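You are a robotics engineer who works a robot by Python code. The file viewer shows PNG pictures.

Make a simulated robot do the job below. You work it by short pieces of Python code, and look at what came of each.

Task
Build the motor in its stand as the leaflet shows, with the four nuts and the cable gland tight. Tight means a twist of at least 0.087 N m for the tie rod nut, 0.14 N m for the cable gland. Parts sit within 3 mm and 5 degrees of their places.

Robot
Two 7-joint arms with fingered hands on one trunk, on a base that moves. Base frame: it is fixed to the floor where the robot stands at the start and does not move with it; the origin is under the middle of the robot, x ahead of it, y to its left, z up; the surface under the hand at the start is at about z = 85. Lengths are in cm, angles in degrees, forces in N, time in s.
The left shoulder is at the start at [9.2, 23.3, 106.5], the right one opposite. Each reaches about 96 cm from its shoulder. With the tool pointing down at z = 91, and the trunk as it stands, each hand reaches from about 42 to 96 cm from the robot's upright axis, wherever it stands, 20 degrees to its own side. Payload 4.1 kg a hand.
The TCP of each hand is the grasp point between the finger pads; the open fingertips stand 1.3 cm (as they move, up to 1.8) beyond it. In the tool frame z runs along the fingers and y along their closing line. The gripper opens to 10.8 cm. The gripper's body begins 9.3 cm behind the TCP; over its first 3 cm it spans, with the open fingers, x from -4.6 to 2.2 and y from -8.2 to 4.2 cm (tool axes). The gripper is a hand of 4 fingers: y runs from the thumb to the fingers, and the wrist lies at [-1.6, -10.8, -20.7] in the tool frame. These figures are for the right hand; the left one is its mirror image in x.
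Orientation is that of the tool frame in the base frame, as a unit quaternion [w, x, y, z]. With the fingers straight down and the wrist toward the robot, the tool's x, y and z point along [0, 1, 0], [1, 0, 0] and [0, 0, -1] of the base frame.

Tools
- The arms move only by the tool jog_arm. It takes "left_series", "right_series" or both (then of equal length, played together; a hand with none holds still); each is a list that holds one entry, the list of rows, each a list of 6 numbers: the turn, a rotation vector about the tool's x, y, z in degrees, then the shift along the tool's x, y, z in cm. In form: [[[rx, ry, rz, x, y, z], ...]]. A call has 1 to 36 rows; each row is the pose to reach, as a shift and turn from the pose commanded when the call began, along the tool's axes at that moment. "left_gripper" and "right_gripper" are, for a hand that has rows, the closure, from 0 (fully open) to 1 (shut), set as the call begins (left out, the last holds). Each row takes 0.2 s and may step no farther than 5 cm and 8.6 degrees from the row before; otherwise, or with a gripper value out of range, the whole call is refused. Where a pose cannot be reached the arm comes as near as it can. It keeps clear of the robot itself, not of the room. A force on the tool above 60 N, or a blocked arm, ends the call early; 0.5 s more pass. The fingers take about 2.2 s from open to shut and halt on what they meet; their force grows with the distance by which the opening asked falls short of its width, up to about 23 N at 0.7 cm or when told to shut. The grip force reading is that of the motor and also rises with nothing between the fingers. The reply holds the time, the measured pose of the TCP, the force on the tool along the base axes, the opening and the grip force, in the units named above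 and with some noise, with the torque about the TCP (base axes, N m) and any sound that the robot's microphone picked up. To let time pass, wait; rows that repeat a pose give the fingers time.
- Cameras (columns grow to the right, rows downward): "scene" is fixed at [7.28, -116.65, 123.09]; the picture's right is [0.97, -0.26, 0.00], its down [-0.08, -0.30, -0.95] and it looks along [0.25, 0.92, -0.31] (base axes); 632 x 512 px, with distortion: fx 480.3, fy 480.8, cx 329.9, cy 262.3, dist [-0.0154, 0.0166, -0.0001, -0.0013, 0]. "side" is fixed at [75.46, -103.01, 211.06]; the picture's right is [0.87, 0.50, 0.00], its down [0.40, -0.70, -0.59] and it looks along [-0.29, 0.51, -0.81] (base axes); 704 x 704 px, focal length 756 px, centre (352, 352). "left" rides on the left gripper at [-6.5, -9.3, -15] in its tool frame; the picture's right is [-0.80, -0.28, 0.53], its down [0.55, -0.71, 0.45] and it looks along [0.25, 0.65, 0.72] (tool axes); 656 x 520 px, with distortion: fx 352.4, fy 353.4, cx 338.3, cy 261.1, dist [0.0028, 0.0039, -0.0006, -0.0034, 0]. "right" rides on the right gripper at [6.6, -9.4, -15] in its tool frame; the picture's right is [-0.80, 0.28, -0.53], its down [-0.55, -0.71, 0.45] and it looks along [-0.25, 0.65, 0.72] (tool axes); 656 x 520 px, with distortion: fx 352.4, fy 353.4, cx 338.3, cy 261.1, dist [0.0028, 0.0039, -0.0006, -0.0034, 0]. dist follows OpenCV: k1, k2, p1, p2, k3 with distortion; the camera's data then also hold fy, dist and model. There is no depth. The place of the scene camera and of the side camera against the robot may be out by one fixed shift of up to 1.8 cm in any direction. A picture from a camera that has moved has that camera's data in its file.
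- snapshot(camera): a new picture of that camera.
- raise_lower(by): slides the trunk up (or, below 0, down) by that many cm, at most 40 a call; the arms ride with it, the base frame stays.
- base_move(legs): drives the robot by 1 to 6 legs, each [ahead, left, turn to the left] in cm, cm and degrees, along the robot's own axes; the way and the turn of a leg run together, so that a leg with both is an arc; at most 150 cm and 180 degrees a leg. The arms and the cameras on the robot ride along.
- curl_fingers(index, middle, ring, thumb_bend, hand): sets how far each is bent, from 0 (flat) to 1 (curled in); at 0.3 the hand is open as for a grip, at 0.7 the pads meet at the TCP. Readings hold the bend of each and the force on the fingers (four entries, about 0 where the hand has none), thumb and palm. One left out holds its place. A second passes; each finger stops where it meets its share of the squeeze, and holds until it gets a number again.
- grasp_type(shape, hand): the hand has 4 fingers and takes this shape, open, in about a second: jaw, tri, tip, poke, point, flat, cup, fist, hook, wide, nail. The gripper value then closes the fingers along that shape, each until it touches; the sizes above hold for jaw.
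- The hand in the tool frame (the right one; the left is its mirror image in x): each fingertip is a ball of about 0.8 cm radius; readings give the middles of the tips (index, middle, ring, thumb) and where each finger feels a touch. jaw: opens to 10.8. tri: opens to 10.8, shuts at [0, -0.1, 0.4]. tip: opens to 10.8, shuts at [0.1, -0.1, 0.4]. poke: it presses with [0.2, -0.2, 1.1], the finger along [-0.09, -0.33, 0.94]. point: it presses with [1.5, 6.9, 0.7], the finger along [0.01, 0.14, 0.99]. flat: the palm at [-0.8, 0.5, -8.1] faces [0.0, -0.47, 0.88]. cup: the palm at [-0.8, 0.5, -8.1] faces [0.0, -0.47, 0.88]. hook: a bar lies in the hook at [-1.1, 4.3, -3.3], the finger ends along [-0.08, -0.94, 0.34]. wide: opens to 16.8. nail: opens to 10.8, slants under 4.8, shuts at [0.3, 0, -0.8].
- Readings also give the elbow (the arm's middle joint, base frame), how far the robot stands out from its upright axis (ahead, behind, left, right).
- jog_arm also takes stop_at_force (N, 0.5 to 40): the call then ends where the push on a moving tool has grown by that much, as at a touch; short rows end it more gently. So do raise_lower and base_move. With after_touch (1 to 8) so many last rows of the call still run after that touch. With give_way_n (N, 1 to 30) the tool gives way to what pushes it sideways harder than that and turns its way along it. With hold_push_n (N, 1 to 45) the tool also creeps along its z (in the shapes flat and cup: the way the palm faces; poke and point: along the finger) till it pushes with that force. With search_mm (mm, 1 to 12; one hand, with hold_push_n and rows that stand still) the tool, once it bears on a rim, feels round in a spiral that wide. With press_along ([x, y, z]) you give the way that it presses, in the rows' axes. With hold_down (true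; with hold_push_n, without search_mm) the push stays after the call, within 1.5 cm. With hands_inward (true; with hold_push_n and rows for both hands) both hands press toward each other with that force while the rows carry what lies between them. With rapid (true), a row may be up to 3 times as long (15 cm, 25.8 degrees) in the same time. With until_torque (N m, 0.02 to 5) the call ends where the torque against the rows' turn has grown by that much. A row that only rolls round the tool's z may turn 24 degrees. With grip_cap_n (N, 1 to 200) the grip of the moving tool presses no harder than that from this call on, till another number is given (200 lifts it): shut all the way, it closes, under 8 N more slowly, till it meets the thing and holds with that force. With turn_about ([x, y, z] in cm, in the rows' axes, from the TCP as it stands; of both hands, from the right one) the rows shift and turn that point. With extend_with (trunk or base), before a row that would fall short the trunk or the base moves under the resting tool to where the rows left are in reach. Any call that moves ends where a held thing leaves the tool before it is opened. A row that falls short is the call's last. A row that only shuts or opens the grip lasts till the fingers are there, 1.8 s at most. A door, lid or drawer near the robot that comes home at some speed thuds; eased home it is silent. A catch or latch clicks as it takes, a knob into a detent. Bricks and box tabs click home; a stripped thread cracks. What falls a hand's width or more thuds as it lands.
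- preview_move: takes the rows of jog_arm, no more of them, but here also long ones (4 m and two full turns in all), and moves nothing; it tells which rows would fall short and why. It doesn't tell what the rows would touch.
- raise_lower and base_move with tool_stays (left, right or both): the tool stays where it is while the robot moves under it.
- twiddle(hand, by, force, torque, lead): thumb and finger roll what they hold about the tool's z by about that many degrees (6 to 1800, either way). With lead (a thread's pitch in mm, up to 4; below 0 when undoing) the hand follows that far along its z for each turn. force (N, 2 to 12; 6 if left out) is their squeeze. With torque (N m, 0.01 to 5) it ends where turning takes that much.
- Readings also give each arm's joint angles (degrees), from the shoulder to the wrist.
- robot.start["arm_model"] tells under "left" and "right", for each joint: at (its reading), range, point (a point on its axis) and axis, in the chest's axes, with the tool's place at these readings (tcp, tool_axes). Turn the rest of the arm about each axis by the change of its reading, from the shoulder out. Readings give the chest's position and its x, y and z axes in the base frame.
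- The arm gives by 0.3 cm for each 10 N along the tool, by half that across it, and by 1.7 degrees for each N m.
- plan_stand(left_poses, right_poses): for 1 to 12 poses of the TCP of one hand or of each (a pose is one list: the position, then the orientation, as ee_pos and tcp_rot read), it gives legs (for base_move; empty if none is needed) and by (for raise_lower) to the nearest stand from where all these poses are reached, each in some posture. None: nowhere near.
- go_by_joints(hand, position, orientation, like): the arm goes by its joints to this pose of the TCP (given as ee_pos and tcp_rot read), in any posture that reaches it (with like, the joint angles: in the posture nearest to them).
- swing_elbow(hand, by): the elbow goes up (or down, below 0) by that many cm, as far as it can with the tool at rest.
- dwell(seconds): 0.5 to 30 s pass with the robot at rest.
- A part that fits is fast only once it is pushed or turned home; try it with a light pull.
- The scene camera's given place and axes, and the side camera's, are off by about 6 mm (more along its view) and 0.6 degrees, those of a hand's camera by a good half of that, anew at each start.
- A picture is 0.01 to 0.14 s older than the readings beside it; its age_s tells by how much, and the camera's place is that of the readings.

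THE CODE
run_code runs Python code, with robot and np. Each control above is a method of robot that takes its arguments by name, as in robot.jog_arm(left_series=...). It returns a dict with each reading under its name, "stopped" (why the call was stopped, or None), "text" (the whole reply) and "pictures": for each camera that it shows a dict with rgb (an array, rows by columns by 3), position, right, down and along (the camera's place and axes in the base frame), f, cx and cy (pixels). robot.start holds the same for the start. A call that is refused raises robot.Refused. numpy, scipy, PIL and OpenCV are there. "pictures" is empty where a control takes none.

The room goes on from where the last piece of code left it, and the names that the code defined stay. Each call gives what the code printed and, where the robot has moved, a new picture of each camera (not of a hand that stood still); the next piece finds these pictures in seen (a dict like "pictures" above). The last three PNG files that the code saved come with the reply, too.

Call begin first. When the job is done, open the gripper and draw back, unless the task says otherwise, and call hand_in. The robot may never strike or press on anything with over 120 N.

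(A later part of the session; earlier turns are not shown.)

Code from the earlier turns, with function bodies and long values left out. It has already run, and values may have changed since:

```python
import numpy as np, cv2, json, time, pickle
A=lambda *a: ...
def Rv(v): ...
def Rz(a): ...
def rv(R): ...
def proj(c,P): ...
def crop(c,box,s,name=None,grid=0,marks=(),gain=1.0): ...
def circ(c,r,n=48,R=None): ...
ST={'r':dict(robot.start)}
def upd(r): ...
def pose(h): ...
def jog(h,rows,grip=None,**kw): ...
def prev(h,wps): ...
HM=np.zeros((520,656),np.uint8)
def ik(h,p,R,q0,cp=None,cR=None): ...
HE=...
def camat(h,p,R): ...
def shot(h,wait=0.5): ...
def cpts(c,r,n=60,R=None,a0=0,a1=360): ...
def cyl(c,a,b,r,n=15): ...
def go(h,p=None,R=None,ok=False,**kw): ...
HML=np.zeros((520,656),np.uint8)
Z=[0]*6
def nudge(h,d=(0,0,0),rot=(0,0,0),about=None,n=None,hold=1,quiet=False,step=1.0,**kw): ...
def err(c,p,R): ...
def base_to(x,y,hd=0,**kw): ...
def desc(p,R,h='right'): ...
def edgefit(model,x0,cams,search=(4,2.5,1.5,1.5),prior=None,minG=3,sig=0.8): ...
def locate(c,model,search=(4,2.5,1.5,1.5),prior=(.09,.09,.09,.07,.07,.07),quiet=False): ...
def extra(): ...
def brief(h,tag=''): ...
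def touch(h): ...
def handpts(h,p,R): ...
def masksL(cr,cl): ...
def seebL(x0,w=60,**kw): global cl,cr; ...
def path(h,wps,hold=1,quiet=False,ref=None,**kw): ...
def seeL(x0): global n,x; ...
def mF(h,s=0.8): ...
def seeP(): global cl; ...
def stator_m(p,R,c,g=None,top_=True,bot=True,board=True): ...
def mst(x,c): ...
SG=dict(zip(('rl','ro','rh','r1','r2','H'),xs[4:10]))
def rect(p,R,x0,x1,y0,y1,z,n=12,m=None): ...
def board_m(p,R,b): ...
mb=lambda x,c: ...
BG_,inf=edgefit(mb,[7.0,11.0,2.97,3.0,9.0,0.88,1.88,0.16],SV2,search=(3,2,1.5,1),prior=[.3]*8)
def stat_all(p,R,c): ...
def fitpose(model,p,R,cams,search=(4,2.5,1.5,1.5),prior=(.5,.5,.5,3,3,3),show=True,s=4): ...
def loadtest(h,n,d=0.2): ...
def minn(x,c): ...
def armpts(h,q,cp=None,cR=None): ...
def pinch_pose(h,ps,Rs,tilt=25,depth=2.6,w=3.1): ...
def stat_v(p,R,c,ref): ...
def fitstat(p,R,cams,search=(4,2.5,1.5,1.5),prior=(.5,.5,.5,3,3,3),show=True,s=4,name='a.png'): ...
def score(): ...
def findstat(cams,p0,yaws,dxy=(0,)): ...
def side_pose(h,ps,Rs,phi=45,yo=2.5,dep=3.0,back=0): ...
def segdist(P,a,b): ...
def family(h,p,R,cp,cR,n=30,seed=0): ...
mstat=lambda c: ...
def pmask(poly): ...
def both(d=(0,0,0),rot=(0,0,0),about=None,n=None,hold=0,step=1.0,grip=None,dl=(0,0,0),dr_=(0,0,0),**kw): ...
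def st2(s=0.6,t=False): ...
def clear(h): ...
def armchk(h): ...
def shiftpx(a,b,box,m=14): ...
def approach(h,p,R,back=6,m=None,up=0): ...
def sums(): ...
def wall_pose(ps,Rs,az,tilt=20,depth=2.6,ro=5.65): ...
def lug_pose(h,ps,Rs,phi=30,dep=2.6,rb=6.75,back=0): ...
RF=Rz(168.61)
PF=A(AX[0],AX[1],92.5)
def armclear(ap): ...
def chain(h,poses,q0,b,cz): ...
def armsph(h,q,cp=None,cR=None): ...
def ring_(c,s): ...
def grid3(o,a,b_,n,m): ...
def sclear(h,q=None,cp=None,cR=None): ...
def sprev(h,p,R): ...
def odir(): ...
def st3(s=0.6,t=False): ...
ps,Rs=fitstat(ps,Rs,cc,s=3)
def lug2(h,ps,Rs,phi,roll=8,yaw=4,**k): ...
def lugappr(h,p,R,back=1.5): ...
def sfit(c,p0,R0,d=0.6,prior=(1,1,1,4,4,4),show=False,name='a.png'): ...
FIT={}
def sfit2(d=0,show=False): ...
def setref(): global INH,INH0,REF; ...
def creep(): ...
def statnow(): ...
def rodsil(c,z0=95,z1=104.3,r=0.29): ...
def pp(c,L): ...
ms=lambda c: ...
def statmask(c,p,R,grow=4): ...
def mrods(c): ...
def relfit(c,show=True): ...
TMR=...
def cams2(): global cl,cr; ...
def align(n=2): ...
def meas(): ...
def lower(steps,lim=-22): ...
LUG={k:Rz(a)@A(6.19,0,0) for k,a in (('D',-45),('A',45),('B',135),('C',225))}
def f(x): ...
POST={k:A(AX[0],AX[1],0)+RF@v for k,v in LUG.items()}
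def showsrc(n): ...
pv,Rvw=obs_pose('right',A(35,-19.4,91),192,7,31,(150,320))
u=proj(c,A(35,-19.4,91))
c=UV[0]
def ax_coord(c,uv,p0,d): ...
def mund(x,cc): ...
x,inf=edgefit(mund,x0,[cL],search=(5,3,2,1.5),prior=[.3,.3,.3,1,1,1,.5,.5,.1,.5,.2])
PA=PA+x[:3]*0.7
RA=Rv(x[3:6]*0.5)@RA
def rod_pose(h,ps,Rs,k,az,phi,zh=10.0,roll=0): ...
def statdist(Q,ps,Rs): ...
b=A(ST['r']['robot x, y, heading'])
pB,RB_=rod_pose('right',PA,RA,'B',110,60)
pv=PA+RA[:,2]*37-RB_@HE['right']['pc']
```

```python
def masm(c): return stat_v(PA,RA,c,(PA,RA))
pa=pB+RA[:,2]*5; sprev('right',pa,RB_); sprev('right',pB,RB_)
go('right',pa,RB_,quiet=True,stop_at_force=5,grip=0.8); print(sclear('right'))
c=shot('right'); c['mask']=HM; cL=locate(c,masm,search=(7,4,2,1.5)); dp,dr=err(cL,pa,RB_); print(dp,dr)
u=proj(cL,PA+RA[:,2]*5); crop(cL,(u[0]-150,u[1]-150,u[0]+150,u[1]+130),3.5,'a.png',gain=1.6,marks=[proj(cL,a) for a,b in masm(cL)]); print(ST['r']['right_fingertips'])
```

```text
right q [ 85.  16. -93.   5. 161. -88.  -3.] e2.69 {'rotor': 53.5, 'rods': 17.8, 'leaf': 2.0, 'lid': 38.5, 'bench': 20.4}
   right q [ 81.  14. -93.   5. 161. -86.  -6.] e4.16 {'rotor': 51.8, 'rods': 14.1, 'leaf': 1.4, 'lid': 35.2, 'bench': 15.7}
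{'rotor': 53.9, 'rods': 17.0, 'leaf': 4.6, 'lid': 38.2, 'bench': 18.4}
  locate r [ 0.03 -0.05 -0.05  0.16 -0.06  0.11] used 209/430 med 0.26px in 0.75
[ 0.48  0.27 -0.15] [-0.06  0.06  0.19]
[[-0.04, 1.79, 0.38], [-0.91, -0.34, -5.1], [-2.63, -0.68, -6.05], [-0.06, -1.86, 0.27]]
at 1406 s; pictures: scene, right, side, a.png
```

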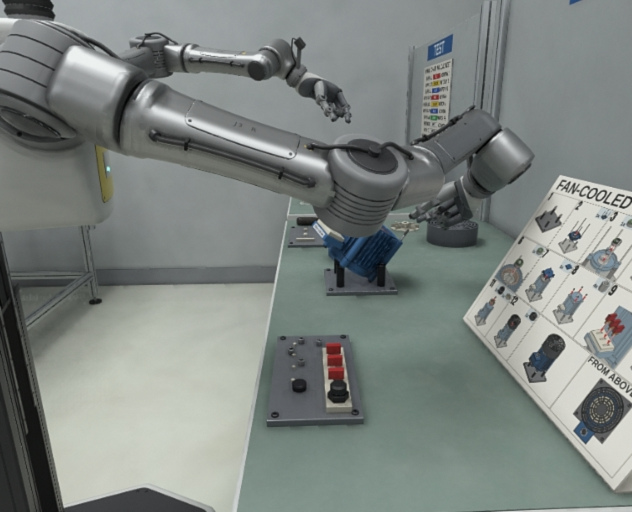

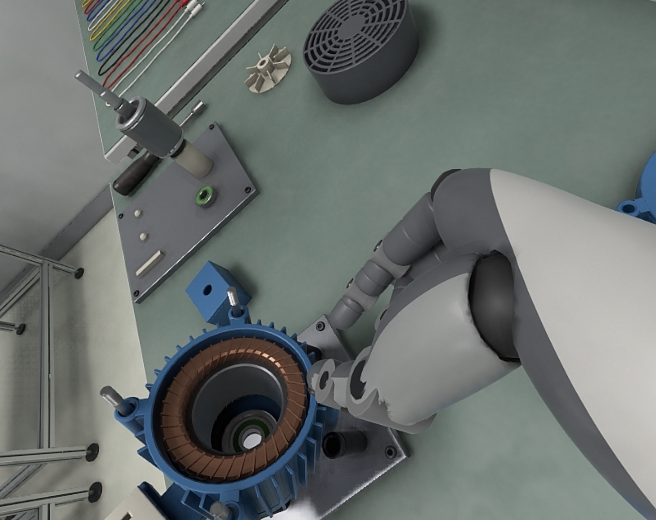

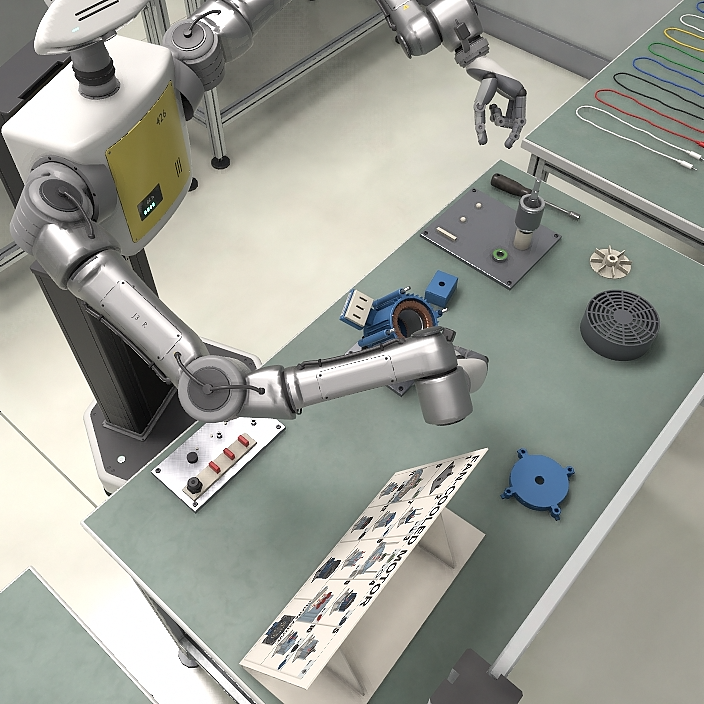

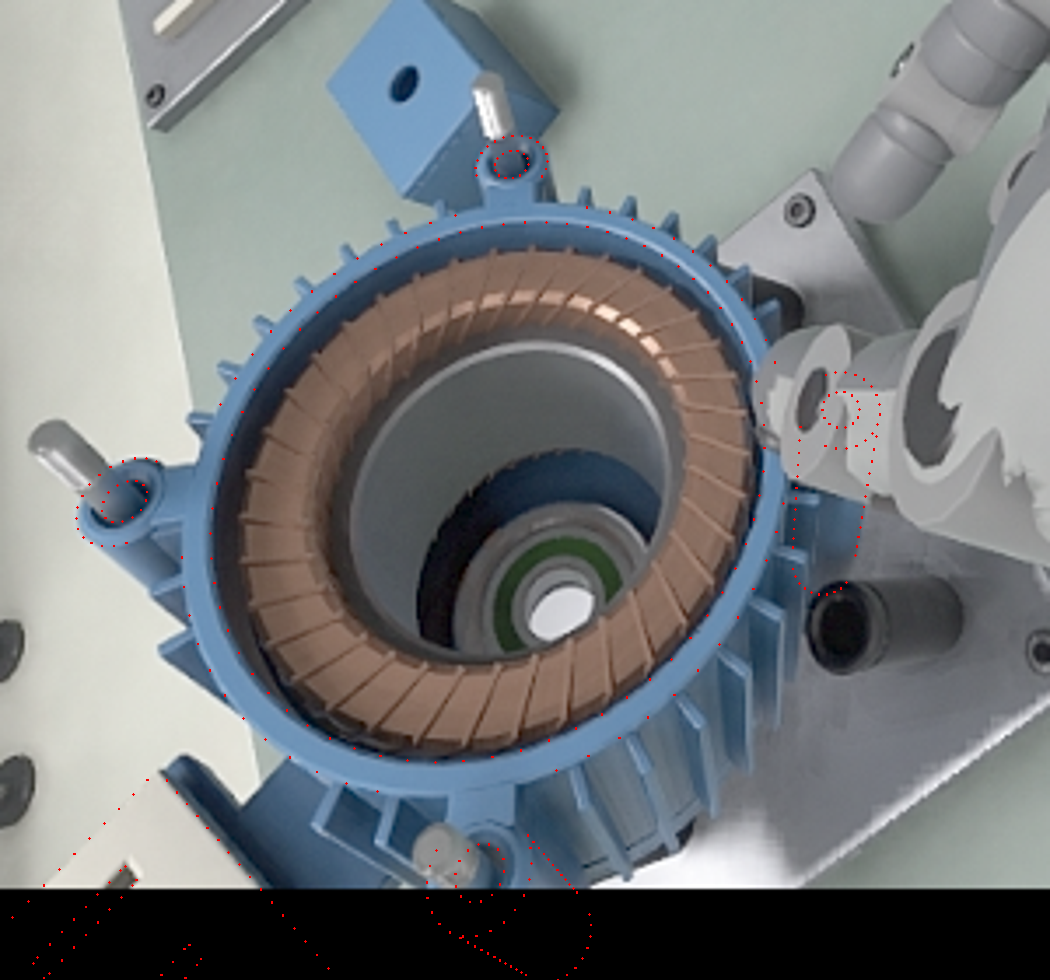

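```python
armchk('right')
nudge('right',dp,dr,quiet=True)
nudge('right',-RA[:,2]*4.9,step=0.5,stop_at_force=3); touch('right'); print(sclear('right')); armchk('right')
if not ST['r']['stopped']:
    jog('right',[Z]*10,grip=1.0,grip_cap_n=7); jog('right',[Z]*6); mF('right')
    for k in range(7):
        nudge('right',RA[:,2]*0.12,n=2,hold=0,quiet=True); r=upd(robot.dwell(seconds=0.6)); f_=A(r['right_mean force'])@RA
        print(k,'F local',f_,'ff',r['right_finger forces'],'zloc %.2f'%((pose('right')[0]-PA)@RA[:,2]))
```

```text
right q [ 62.  32. -37.  64. 102. -78.  30.] elbow [ 25. -57. 113.] wrist [ 56. -42. 114.] {'rotor': 59.8, 'rods': 20.4, 'leaf': 10.7}
[r] t=1410 p=[ 47.16 -23.79  96.54] yaw=40.5 tilt=60.1 F=[-0.3  0.   0.3] T=[0.   0.01 0.01] w=1.96 g=0.1 ff=[0.0, 0.0, 0.0, 0.0, 0.1, 0.1]  
  touch [] tips [[-0.04, 1.79, 0.38], [-0.06, -1.86, 0.27]]
{'rotor': 52.1, 'rods': 13.3, 'leaf': 4.7, 'lid': 34.9, 'bench': 15.5}
   right q [ 57.  32. -38.  68. 100. -75.  30.] elbow [ 24. -58. 110.] wrist [ 54. -41. 110.] {'rotor': 58.6, 'rods': 17.3, 'leaf': 10.8}
  meanF [-0.88, -0.41, -0.07] ff [5.8, 0.1, 0.0, 0.0, 6.6, 0.1] w 0.11
  touch [' [[0.03, 0.34, 0.42], -, -, [0.07, -0.38, 0.41]]'] tips [[0.13, 0.74, 0.42], [0.08, -0.91, 0.36]]
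0 F local [ 1.16 -0.15 -0.72] ff [5.6, 0.0, 0.0, 0.0, 6.5, 0.0] zloc 10.52
1 F local [ 0.95 -0.09 -2.47] ff [5.6, 0.0, 0.0, 0.0, 6.2, 0.1] zloc 10.67
2 F local [ 0.73  0.73 -3.08] ff [5.4, 0.1, 0.0, 0.0, 6.2, 0.1] zloc 10.69
3 F local [ 0.95  0.29 -3.42] ff [5.1, 0.1, 0.0, 0.0, 6.2, 0.0] zloc 10.82
4 F local [ 0.93 -0.14 -2.97] ff [5.4, 0.0, 0.0, 0.0, 5.9, 0.0] zloc 10.94
5 F local [ 1.45 -1.17 -3.85] ff [5.0, 0.0, 0.1, 0.0, 5.8, 0.1] zloc 10.98
6 F local [ 1.42 -0.63 -4.01] ff [4.8, 0.0, 0.0, 0.0, 6.2, 0.0] zloc 11.09
at 1424 s; pictures: scene, right, side
```

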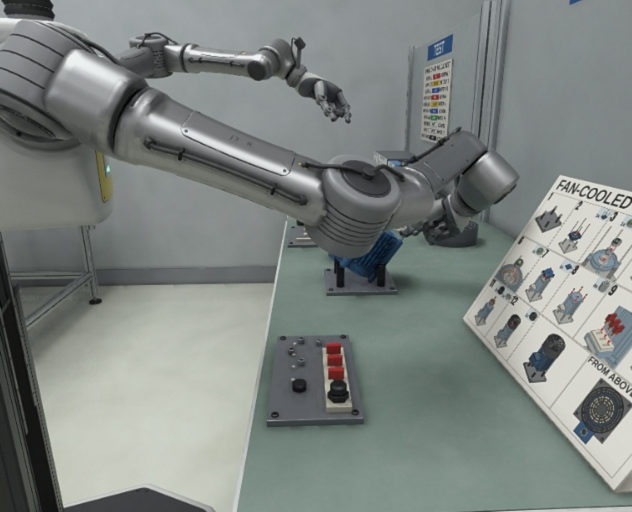

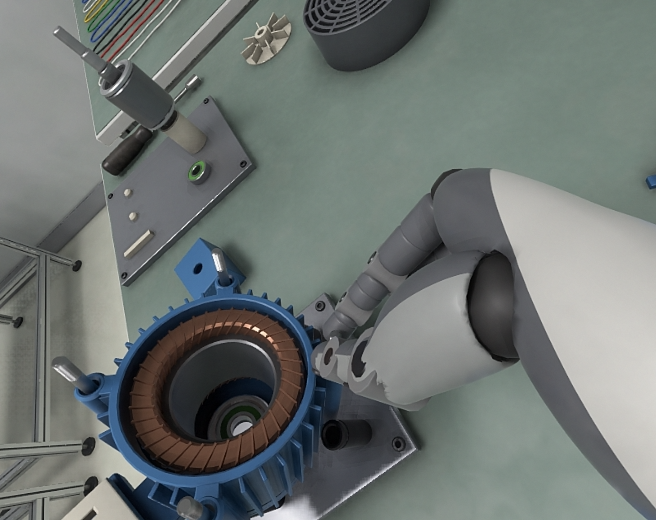

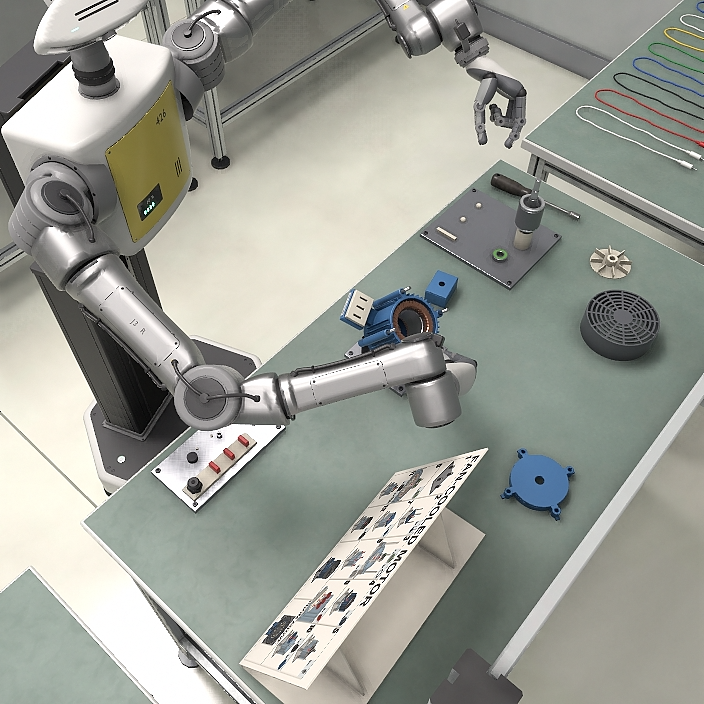

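```python
jog('right',[Z]*6,grip=0.8,grip_cap_n=200); nudge('right',RA[:,2]*4,quiet=True,stop_at_force=4)
RBn=Rz(-11.39); EX,EY,EZ=RBn[:,0],RBn[:,1],A(0,0,1.); ZP=90.77
th=np.linspace(0,2*np.pi,36,endpoint=False); cs_=np.stack([np.cos(th),np.sin(th),0*th],1)
PS_={k:np.vstack([POST[k]+cs_*r_+A(0,0,ZP) for r_ in (0.58,0.72,0.85)]+[POST[k]+cs_*0.85+A(0,0,z) for z in np.arange(86.4,ZP,0.3)]) for k in POST}
def sdc(L,c,r,z0,z1):
    a=np.linalg.norm(L[:,:2]-A(c)[:2],axis=1)-r; b_=np.maximum(z0-L[:,2],L[:,2]-z1)
    return np.minimum(np.maximum(a,b_),0)+np.hypot(np.maximum(a,0),np.maximum(b_,0))
def gaps(p,R):
    out={}
    for k,S in PS_.items():
        L=(S-p)@R; d={'disc':sdc(L,(0,0),5.18,-1.7,0).min(),'wall':sdc(L,(0,0),5.75,0.3,8.4).min(),'lug':min(min(sdc(L,v,.74,-1.7,8.7).min(),sdc(L,v*.87,.4,-1.7,8.7).min()) for v in LUG.values()),'head':min(sdc(L,v,.5,-2.13,-1.7).min() for v in LUG.values())}
        out[k]=d
    return out
def gshow(p,R,tag=''):
    g=gaps(p,R); hb={k:(p+R@(LUG[k]+A(0,0,-2.13))-POST[k]-A(0,0,ZP))@RBn for k in 'BCAD'}
    print(tag,' '.join(k+':'+','.join('%s%.2f'%(n[0],v) for n,v in g[k].items() if v<0.6) for k in 'ADBC'),'| headB',hb['B'],'C',hb['C'],'A',hb['A'])
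def decomp(R):
    a=R[:,2]; ax=np.cross(EZ,a); t=np.degrees(np.arcsin(min(1,np.linalg.norm(ax)))); tv=ax/(np.linalg.norm(ax)+1e-9)*t
    return tv@RBn,rv(Rv(-tv)@R@RF.T)[2]
print(decomp(RA)); gshow(PA,RA,'now')
QA=POST['A']+A(0,0,ZP)+EX*0.85; print('QA local',(QA-PA)@RA)
for t in (30,25,20,15,10,5,0):
    Q=Rv(EY*(t-decomp(RA)[0][1])); R=Q@RA; p=QA+Q@(PA-QA); gshow(p,R,str(t))
```

```text
(array([-0.09, 35.48,  0.  ]), np.float64(25.887734294117564))
now A:d0.22,l0.38,h0.50 D:d0.21 B:w0.10,l0.47 C:w0.47 | headB [-2.25  2.05 -4.29] C [-5.36  1.17 -2.09] A [ 0.1  -1.77  0.28]
QA local [ 2.9   3.12 -1.92]
30 A:d0.22,l0.37,h0.47 D:d0.21 B:w0.40,l0.46 C: | headB [-1.86  2.05 -3.73] C [-5.18  1.17 -1.84] A [ 0.07 -1.77  0.21]
25 A:d0.22,l0.35,h0.44 D:d0.21 B:l0.46 C: | headB [-1.56  2.05 -3.19] C [-5.03  1.17 -1.59] A [ 0.06 -1.77  0.14]
20 A:d0.22,l0.32,h0.43 D:d0.21 B:l0.49 C: | headB [-1.31  2.05 -2.63] C [-4.9   1.17 -1.33] A [ 0.05 -1.77  0.07]
15 A:d0.22,l0.30,h0.42 D:d0.21 B:l0.53 C: | headB [-1.1   2.05 -2.04] C [-4.79  1.17 -1.07] A [ 0.04 -1.77  0.  ]
10 A:d0.22,l0.27,h0.42 D:d0.21 B:l0.57 C: | headB [-0.95  2.05 -1.44] C [-4.71  1.17 -0.79] A [ 0.05 -1.77 -0.07]
5 A:d0.22,l0.25,h0.42 D:d0.21 B: C: | headB [-0.85  2.05 -0.83] C [-4.66  1.17 -0.51] A [ 0.06 -1.77 -0.14]
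0 A:d0.22,l0.22,h0.42 D:d0.21 B: C: | headB [-0.8   2.05 -0.21] C [-4.62  1.17 -0.23] A [ 0.07 -1.77 -0.21]
at 1429 s; pictures: scene, right, side
```

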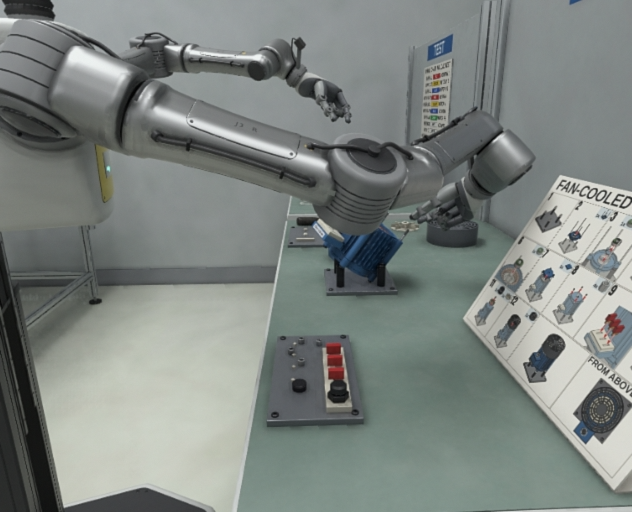

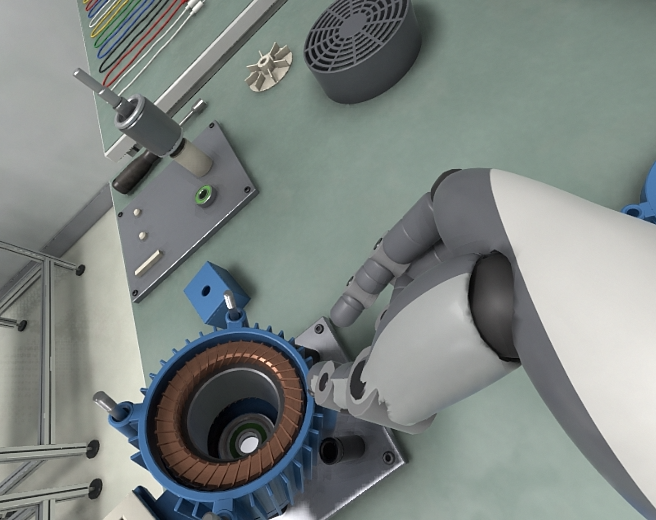

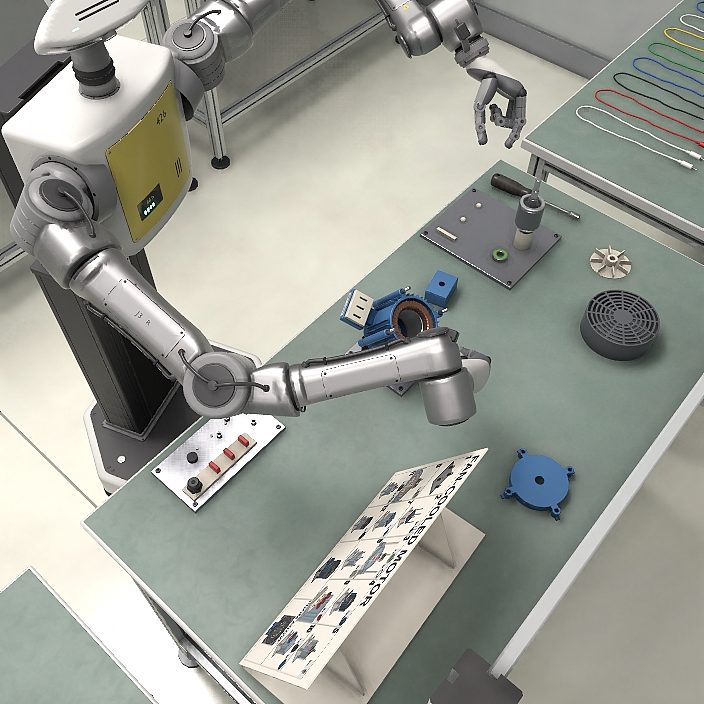

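```python
QA0=QA+RA[:,2]*0.21
def keypose(t,slide=0,untw=0):
    Q=Rv(EY*(t-decomp(RA)[0][1])); R=Q@RA; p=QA+Q@(PA-RA[:,2]*0.21-QA)+Rv(EY*t)@EX*slide
    if t<0: p=p+EZ*1.7*np.sin(np.radians(-t))
    U=Rz(-untw); c_=POST['A']; return c_+U@(p-c_),U@R
KP=[(PA,RA),keypose(18,0.7),keypose(-5,0.7),keypose(-5,0.7,15),keypose(0,0.7,15),(PF+A(0,0,.6),RF)]
for P_,R_ in KP: gshow(P_,R_)
from scipy.spatial import cKDTree
for (azr,phr,azl,phl) in [(80,62,-105,60),(85,65,-100,62),(95,62,-100,58)]:
    print(azr,phr,azl,phl); q={h:A(ST['r'][h+'_joint angles']) for h in ('left','right')}
    for P_,R_ in [KP[i] for i in (0,2,5)]:
        H={}
        for h,k,az,ph in (('right','B',azr,phr),('left','C',azl,phl)):
            p,R=rod_pose(h,P_,R_,k,az,ph,9.8); q[h],e=ik(h,p,R,q[h]); H[h]=np.vstack([handpts(h,p,R)[::5],p+R@HE[h]['pc']])
            print('    ',h[0],q[h].round(),'e%.1f'%e,{a:v for a,v in sclear(h,q[h]).items() if v<15},statdist(H[h],P_,R_) if P_ is PA else '')
        Sl,Sr=armsph('left',q['left']),armsph('right',q['right'])
        print('     hands',cKDTree(H['left']).query(H['right'])[0].min().round(1),'cams',np.linalg.norm(H['left'][-1]-H['right'][-1]).round(1),'arms',(np.linalg.norm(Sl[:,None,:3]-Sr[None,:,:3],axis=2)-Sl[:,3:4]-Sr[:,3]).min().round(1))
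```

```text
A:d0.22,l0.38,h0.50 D:d0.21 B:w0.10,l0.47 C:w0.47 | headB [-2.25  2.05 -4.29] C [-5.36  1.17 -2.09] A [ 0.1  -1.77  0.28]
 A:d0.01,l0.21,h0.55 D:d-0.00 B:w0.33,l0.46 C: | headB [-0.62  2.05 -2.81] C [-4.25  1.17 -1.64] A [ 0.65 -1.77 -0.37]
 A:d0.02,l0.25,h0.59 D:d0.04 B: C: | headB [-0.1   2.05  0.41] C [-3.9   1.17  0.06] A [ 0.81 -1.77 -0.28]
 A:d0.01,l0.25,h0.59 D: B:h0.37 C:l0.54,h0.23 | headB [ 0.14 -0.26  0.41] C [-1.5  -0.42  0.06] A [ 0.32 -1.92 -0.28]
 A:d0.01,l0.20,h0.58 D: B:d0.01,l0.01,h-0.01 C:l-0.01,h0.23 | headB [ 0.13 -0.26 -0.42] C [-1.52 -0.42 -0.44] A [ 0.29 -1.91 -0.42]
 A:h0.22 D:h0.22 B:h0.22 C:h0.22 | headB [0.  0.  0.2] C [0.  0.  0.2] A [0.  0.  0.2]
80 62 -105 60
     r [ 58.  39. -50.  89.  80. -70.  74.] e0.0 {'rods': 10.6, 'leaf': 12.9} (0.0, {'D': 8.7, 'A': 3.5, 'B': 1.4, 'C': 6.2})
     l [ 87.  38. -86.  80. 104. -62.  62.] e0.0 {'rods': 12.9} (0.0, {'D': 4.4, 'A': 9.2, 'B': 7.3, 'C': 1.4})
     hands 4.8 cams 13.0 arms 16.3
     r [ 54.  45. -58. 123.  30. -73.  97.] e0.0 {'rods': 13.1} 
     l [ 72.  61. -85. 123.  31. -39. 107.] e0.0 {} 
     hands 4.8 cams 13.0 arms 19.6
     r [ 54.  40. -57. 124.  25. -95. 118.] e0.0 {'rods': 13.8, 'bench': 14.6} 
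     l [  95.   52. -101.  101.  109.  -20.   32.] e0.0 {'rods': 14.4} 
     hands 4.8 cams 13.0 arms 17.5
85 65 -100 62
     r [ 59.  38. -49.  86.  83. -71.  66.] e0.0 {'rods': 11.0, 'leaf': 12.0} (0.0, {'D': 8.7, 'A': 3.7, 'B': 1.4, 'C': 6.4})
     l [ 88.  38. -87.  82. 100. -63.  69.] e0.0 {'rods': 12.3} (0.0, {'D': 4.1, 'A': 9.0, 'B': 7.1, 'C': 1.4})
     hands 4.7 cams 11.5 arms 14.9
     r [ 56.  45. -58. 122.  34. -72.  90.] e0.0 {'rods': 13.3} 
     l [ 74.  60. -87. 124.  28. -46. 114.] e0.0 {} 
     hands 4.7 cams 11.5 arms 18.5
     r [ 55.  40. -57. 123.  28. -93. 112.] e0.0 {'rods': 13.8} 
     l [ 104.   50. -117.  105.   88.   -8.   60.] e0.0 {'rods': 14.0} 
     hands 4.7 cams 11.5 arms 17.9
95 62 -100 58
     r [ 57.  36. -44.  81.  90. -70.  52.] e0.0 {'rods': 11.9, 'leaf': 8.7} (0.0, {'D': 8.9, 'A': 3.9, 'B': 1.4, 'C': 6.9})
     l [ 87.  40. -87.  84. 100. -60.  71.] e0.0 {'rods': 12.5} (0.0, {'D': 4.2, 'A': 9.0, 'B': 7.1, 'C': 1.4})
     hands 5.2 cams 15.1 arms 18.6
     r [ 52.  46. -52. 120.  43. -65.  76.] e0.0 {'rods': 13.0} 
     l [ 70.  61. -85. 124.  26. -42. 114.] e0.0 {} 
     hands 5.2 cams 15.1 arms 21.4
     r [ 50.  42. -51. 123.  30. -84. 101.] e0.0 {'rods': 13.7, 'bench': 13.5} 
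     l [ 113.   43. -137.  103.   79.   12.   78.] e0.0 {'rods': 14.3} 
     hands 5.2 cams 15.1 arms 21.4
at 1429 s; pictures: none, as the robot has not moved
```

```python
GR={'right':('B',85,65),'left':('C',-100,62)}
def rodappr(h,ps,Rs,zh=10.05,up=3.5):
    k,az,ph=GR[h]; p,R=rod_pose(h,ps,Rs,k,az,ph,zh); pa=p+Rs[:,2]*up
    go(h,pa,R,quiet=True,stop_at_force=5,grip=0.8,astep=5)
    for i in range(2):
        c=shot(h); c['mask']=HML if h=='left' else HM; cL=locate(c,lambda cc:stat_v(ps,Rs,cc,(ps,Rs)),search=(7,4,2,1.5),prior=(.3,.3,.3,.15,.15,.15)); dp,dr=err(cL,pa,R); print('  corr',dp,dr); nudge(h,dp,dr,quiet=True)
    nudge(h,-Rs[:,2]*up,step=0.5,stop_at_force=3); touch(h); print(sclear(h),np.round(ST['r'][h+'_joint angles']))
rodappr('right',PA,RA)
p,R=rod_pose('left',PA,RA,*GR['left'],10.05)
print(prev('left',[(p+A(0,3,14),R),(p+RA[:,2]*3.5,R),(p,R)]))
go('left',p+A(0,3,14),R,quiet=True,grip=0.8); armchk('left')
```

```text
<string>:16: RuntimeWarning: invalid value encountered in sqrt
<string>:17: RuntimeWarning: invalid value encountered in cast
Traceback (most recent call last):
  File "code231", line 8, in <module>
    rodappr('right',PA,RA)
    ~~~~~~~^^^^^^^^^^^^^^^
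  File "code231", line 6, in rodappr
    c=shot(h); c['mask']=HML if h=='left' else HM; cL=locate(c,lambda cc:stat_v(ps,Rs,cc,(ps,Rs)),search=(7,4,2,1.5),prior=(.3,.3,.3,.15,.15,.15)); dp,dr=err(cL,pa,R); print('  corr',dp,dr); nudge(h,dp,dr,quiet=True)
                                                      ~~~~~~^^^^^^^^^^^^^^^^^^^^^^^^^^^^^^^^^^^^^^^^^^^^^^^^^^^^^^^^^^^^^^^^^^^^^^^^^^^^^^^^^^^^^^
IndexError: index -9223372036854775808 is out of bounds for axis 0 with size 520
at 1431 s; pictures: scene, right, side
```

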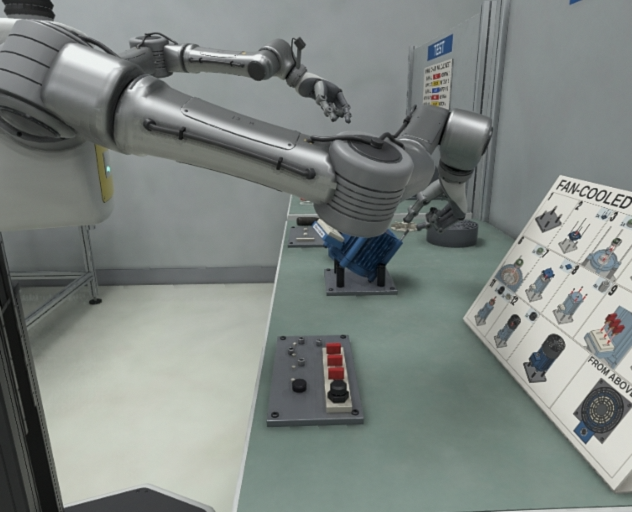

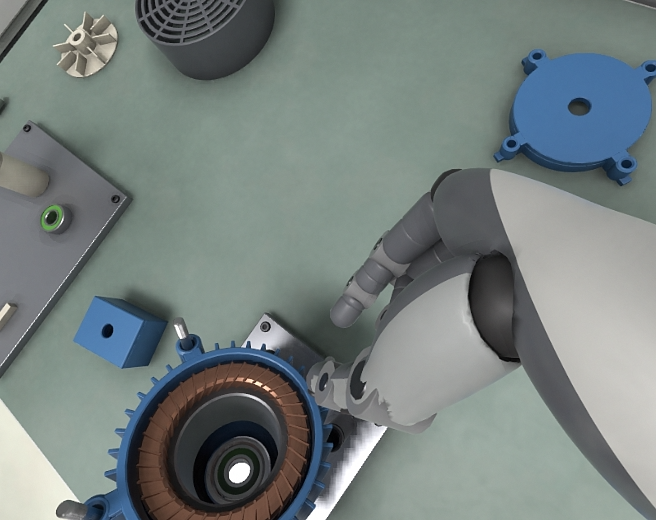

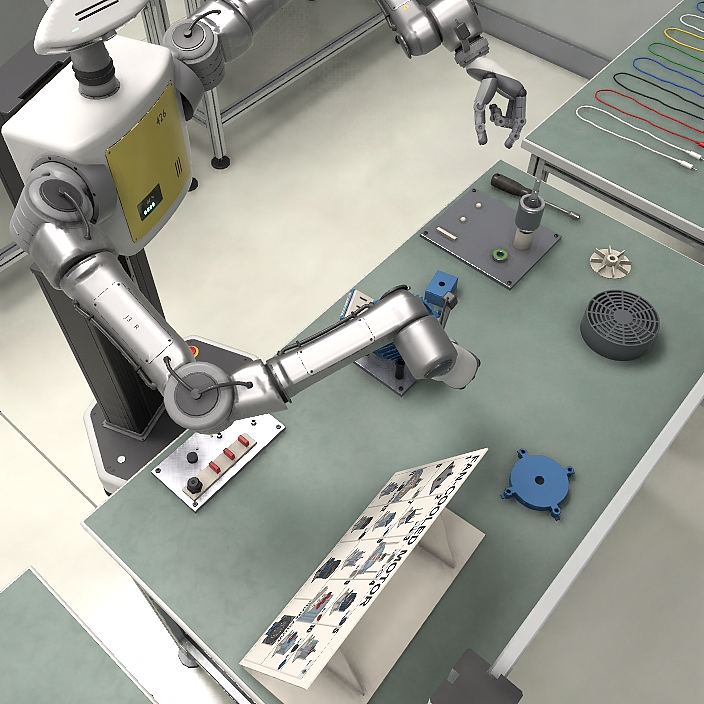

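```python
def inbore(c,P,p,R):
    v=R.T@(c.get('vpos',c['position'])-p); L=(P-p)@R; ok=np.ones(len(P),bool)
    for z,r_ in ((6.98,2.72),(1.75,2.72),(8.2,3.15)):
        t=(z-L[:,2])/(v[2]-L[:,2]); X=L+(v-L)*t[:,None]; ok&=(np.hypot(X[:,0],X[:,1])<r_)|(L[:,2]>z-0.3)
    return ok
BORE=A(2.83,6.9,2.83,1.75,2.27,0.12,1.05,1.42)
def asm_v(p,R,c,ref,B=None):
    B=BORE if B is None else B
    g=SG; H=g['H']; T=p+R@A(0,0,H); out=[]; v=ref[1].T@(c.get('vpos',c['position'])-ref[0]); va=np.arctan2(v[1],v[0])
    out+=[cpts(T,g['r2'],70,R)]+[cpts(T,g['r1'],12,R,a-33,a+33) for a in (0,90,180,270)]
    for k in range(4):
        a=45+90*k; Ll=A(g['rl']*np.cos(np.radians(a)),g['rl']*np.sin(np.radians(a)),0); L=R@Ll
        out+=[cpts(T+L,g['ro'],16,R,a-120,a+120)]
        if np.linalg.norm((v-Ll)[:2])>3:
            out+=cyl(c,T+L+R[:,2]*0.9,T+L+R[:,2]*2.6,0.29,6)
            if (v-Ll)[:2]@Ll[:2]>0: out+=cyl(c,p+L+R[:,2]*0.5,T+L-R[:,2]*0.5,g['ro'],12)
    if v[0]>-6 and v[2]>4: out+=board_m(p,R,BG_)
    for r_,z,r0,z0 in ((B[0],B[1],BORE[0],BORE[1]),(B[2],B[3],BORE[2],BORE[3]),(B[4],B[5],BORE[4],BORE[5]),(B[6],B[5],BORE[6],BORE[5]),(B[7],B[5],BORE[7],BORE[5])):
        a_,t_=cpts(p+R[:,2]*z,r_,36,R); ok=inbore(c,cpts(ref[0]+ref[1][:,2]*z0,r0,36,ref[1])[0],*ref)
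        if ok.any(): out.append((a_[ok],t_[ok]))
    return out
c=shot('right'); c['mask']=TMR|HM*0; c['vpos']=c['position'].copy()
TMR=pmask([(303,362),(326,312),(398,205),(443,163),(500,163),(656,210),(656,520),(625,520),(520,374),(442,422),(421,438),(346,420),(303,405)]); c['mask']=TMR
m=lambda x,cc: asm_v(PA+x[:3],Rv(x[3:6])@RA,cc,(PA,RA),x[6:])
x,inf=edgefit(m,np.r_[np.zeros(6),BORE],[c],search=(7,4,2.5,1.5,1.5),prior=[.5,.5,.5,.25,.25,.25,.1,.3,.1,.3,.05,.05,.1,.1]); print(x,inf)
crop(c,(50,300,400,520),3.6,'a.png',gain=1.8,marks=[proj(c,a) for a,b in m(x,c)])
```

```text
[ 0.18 -0.17  0.08 -0.45  0.23  0.2   2.87  7.26  2.8   1.97  2.28  0.07  0.77  1.46] used 266/494 med 0.24px in 0.81
at 1432 s; pictures: scene, side, a.png
```

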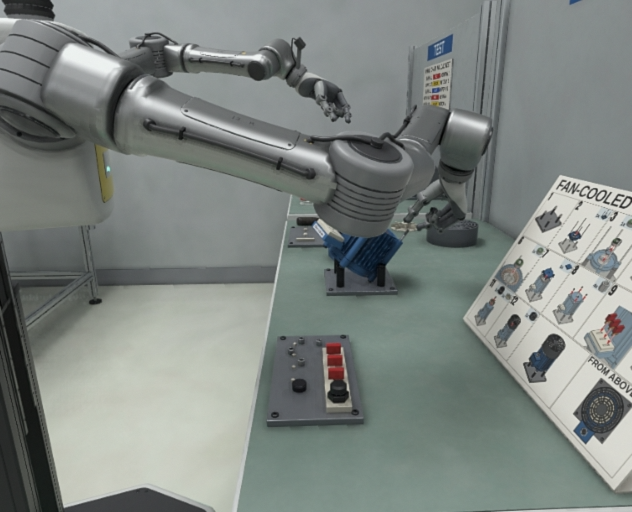

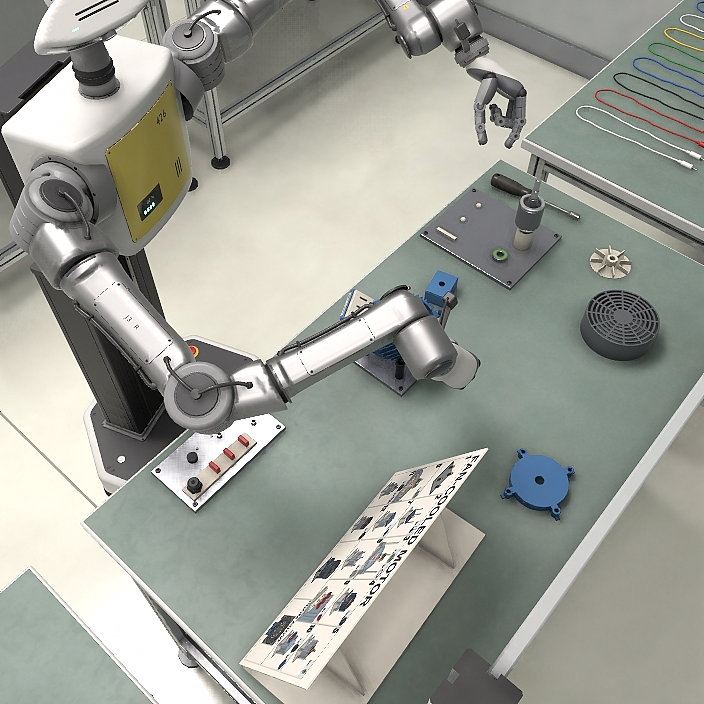

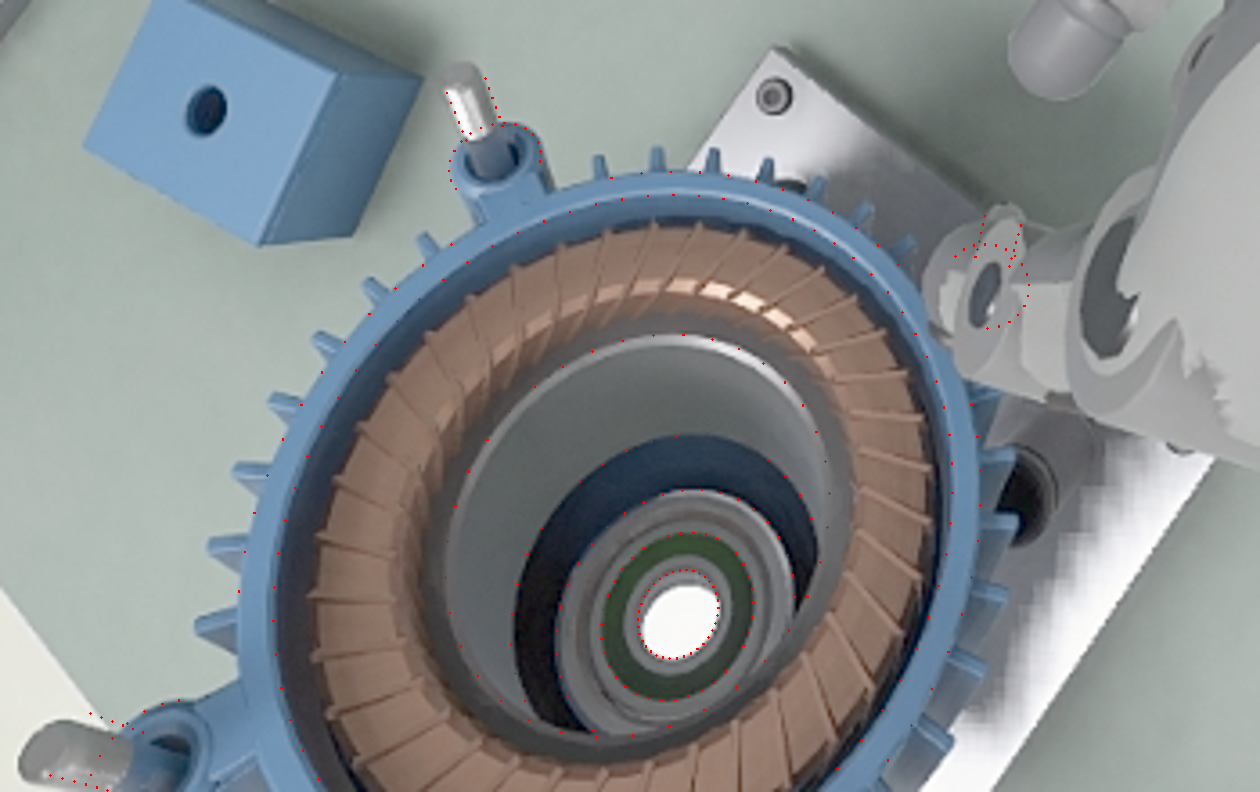

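```python
BORE=A(2.87,7.26,2.8,1.97,2.28,0.08,1.06,1.46)
TML=pmask([(0,272),(205,173),(255,174),(356,298),(380,365),(372,400),(333,412),(275,430),(200,362),(110,456),(62,520),(0,520)])
TM={'left':TML,'right':TMR}
def shotm(h,w=0.5): c=shot(h,w); c['mask']=TM[h]; c['vpos']=c['position'].copy(); return c
def rodappr(h,ps,Rs,zh=10.05,up=3.5):
    k,az,ph=GR[h]; p,R=rod_pose(h,ps,Rs,k,az,ph,zh); pa=p+Rs[:,2]*up
    go(h,pa,R,quiet=True,stop_at_force=5,grip=0.8,astep=5)
    for i in range(2):
        cL=locate(shotm(h),lambda cc:asm_v(ps,Rs,cc,(ps,Rs)),search=(7,4,2,1.5),prior=(.3,.3,.3,.15,.15,.15)); dp,dr=err(cL,pa,R); print('  corr',dp,dr); nudge(h,dp,dr,quiet=True)
    nudge(h,-Rs[:,2]*up,step=0.5,stop_at_force=3); touch(h); print(sclear(h),np.round(ST['r'][h+'_joint angles']))
    cL=locate(shotm(h),lambda cc:asm_v(ps,Rs,cc,(ps,Rs)),search=(7,4,2,1.5),prior=(.3,.3,.3,.15,.15,.15)); dp,dr=err(cL,p,R); print('  final corr (tool)',dp@R,dr); nudge(h,dp,quiet=True)
rodappr('right',PA,RA)
p,R=rod_pose('left',PA,RA,*GR['left'],10.05)
print(prev('left',[(p+A(0,3,14),R),(p+RA[:,2]*3.5,R),(p,R)]))
go('left',p+A(0,3,14),R,quiet=True,grip=0.8); armchk('left')
```

```text
locate r [-0.38  0.15  0.13  0.28  0.21  0.12] used 271/496 med 0.24px in 0.86
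  corr [ 0.14 -0.11  0.02] [-0.64  0.2   0.28]
  locate r [-0.45  0.11  0.07  0.31  0.13  0.15] used 273/496 med 0.26px in 0.82
  corr [0.   0.04 0.03] [ 0.43 -0.14 -0.19]
[r] t=1436 p=[ 47.13 -23.67  96.68] yaw=13.3 tilt=49.2 F=[-0.3 -0.1 -0.7] T=[0.   0.01 0.05] w=2.17 g=0.0 ff=[0.0, 0.0, 0.0, 0.0, 0.0, 0.0]  
  touch [] tips [[0.09, 1.89, 0.39], [-0.14, -2.0, 0.38]]
{'rotor': 50.2, 'rods': 11.2, 'leaf': 12.6, 'lid': 33.9, 'bench': 17.3} [ 59.  38. -48.  86.  82. -72.  67.]
  locate r [-0.35  0.14  0.2   0.32  0.1   0.2 ] used 273/494 med 0.30px in 0.79
  final corr (tool) [-0.07  0.02  0.03] [ 0.06 -0.04  0.42]
every row is in reach
left fingertips at the last pose, as now bent (base frame): [[47.1, -15.1, 97.2], [47.4, -12.5, 102.9], [47.0, -10.6, 103.4], [43.2, -15.4, 99.9]]
   left q [ 97.  45. -81.  81. 108. -75.  65.] elbow [ 17.  14. 135.] wrist [ 46.  -4. 135.] {'rotor': 36.5, 'rods': 27.8, 'leaf': 49.3}
at 1440 s; pictures: scene, right, left, side
```

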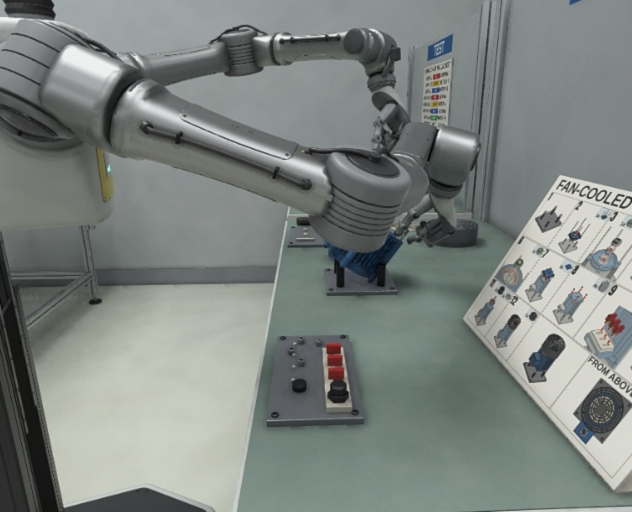

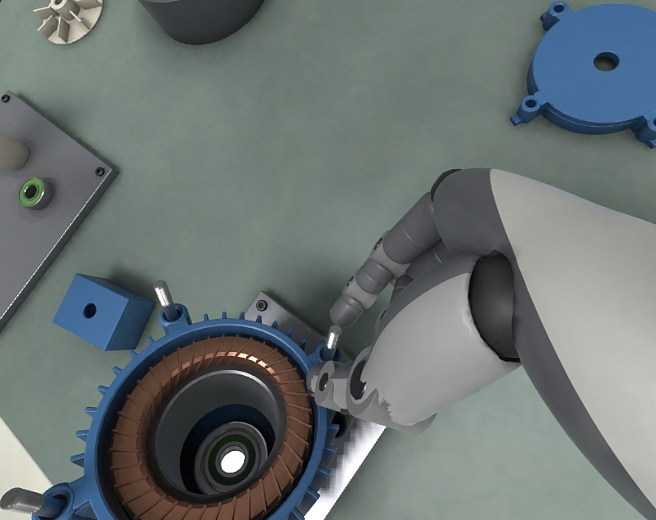

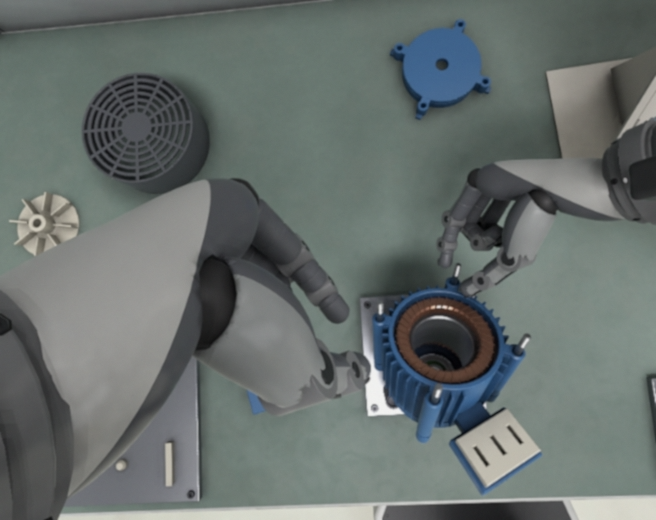

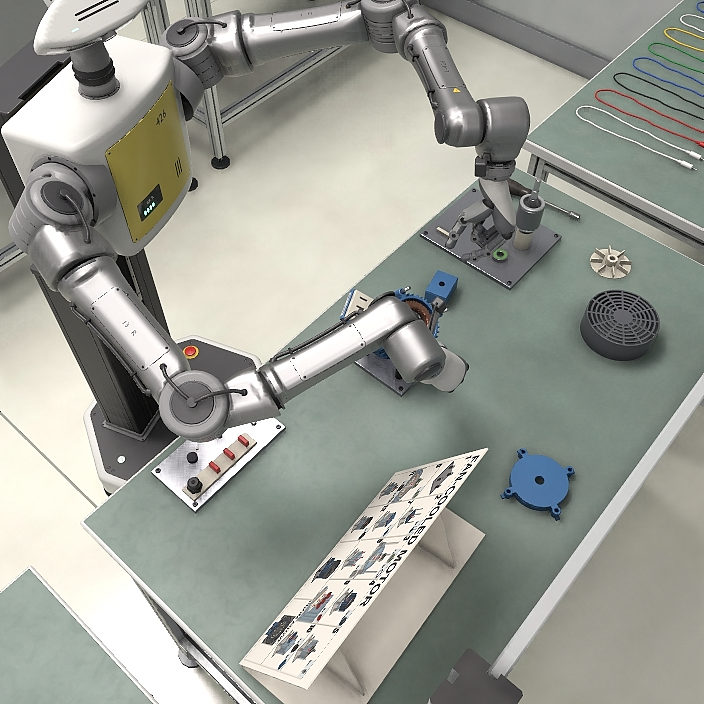

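```python
rodappr('left',PA,RA)
both(n=1,hold=12,grip=1.0,grip_cap_n=8); both(n=1,hold=5)
def st4(s=0.6,t=False):
    r=upd(robot.dwell(seconds=s)); o=[]
    for h in ('left','right'):
        f_=A(r[h+'_mean force']); p,R=pose(h); T=A(r[h+'_fingertips'])
        print('  ',h[0],'F bench',(f_@RBn).round(1),'tool',(f_@R).round(1),'ff',A(r[h+'_finger forces'])[[0,4]],'tips y',T[[0,3],1],end=' |'); o.append(f_)
    print(' sum',((o[0]+o[1])@RBn).round(1))
    if t: touch('left'); touch('right')
    return o
st4(t=True)
```

```text
locate l [ 0.23 -0.24  0.17  0.13  0.03  0.2 ] used 281/500 med 0.29px in 0.75
  corr [ 0.19 -0.12  0.04] [ 0.26 -0.27  0.2 ]
  locate l [ 0.16 -0.17  0.21  0.15  0.04  0.16] used 281/505 med 0.31px in 0.73
  corr [0.06 0.01 0.04] [-0.23 -0.14 -0.27]
[l] t=1449 p=[ 45.54 -15.15  99.03] yaw=8.1 tilt=37.1 F=[-0.4 -0.7 -0.5] T=[ 0.   -0.02 -0.03] w=2.01 g=0.1 ff=[0.0, 0.0, 0.0, 0.0, 0.0, 0.0]  
  touch [] tips [[0.02, 1.79, 0.38], [0.14, -1.87, 0.36]]
{'rotor': 27.8, 'rods': 12.7, 'leaf': 38.1, 'lid': 23.3, 'bench': 26.6} [ 88.  39. -87.  83.  98. -63.  70.]
  locate l [ 0.08 -0.18  0.15  0.14 -0.01  0.2 ] used 264/494 med 0.36px in 0.77
  final corr (tool) [ 0.03  0.04 -0.03] [-0.18  0.2   0.12]
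   l F bench [-0.5 -1.2  0.2] tool [-0.8 -0.9  0.6] ff [6.9 7.3] tips y [ 0.81 -0.8 ] |   r F bench [-1.7 -0.4  0.1] tool [-0.2 -1.5  0.8] ff [6.5 7.6] tips y [ 0.7  -1.02] | sum [-2.2 -1.6  0.4]
  touch [' [[0.0, 0.31, 0.36], -, -, [-0.01, -0.21, 0.27]]'] tips [[-0.18, 0.81, 0.38], [-0.15, -0.8, 0.19]]
  touch [' [[0.06, 0.14, 0.41], -, -, [0.09, -0.37, 0.28]]'] tips [[0.16, 0.7, 0.44], [0.05, -1.02, 0.36]]
at 1457 s; pictures: scene, right, left, side
```

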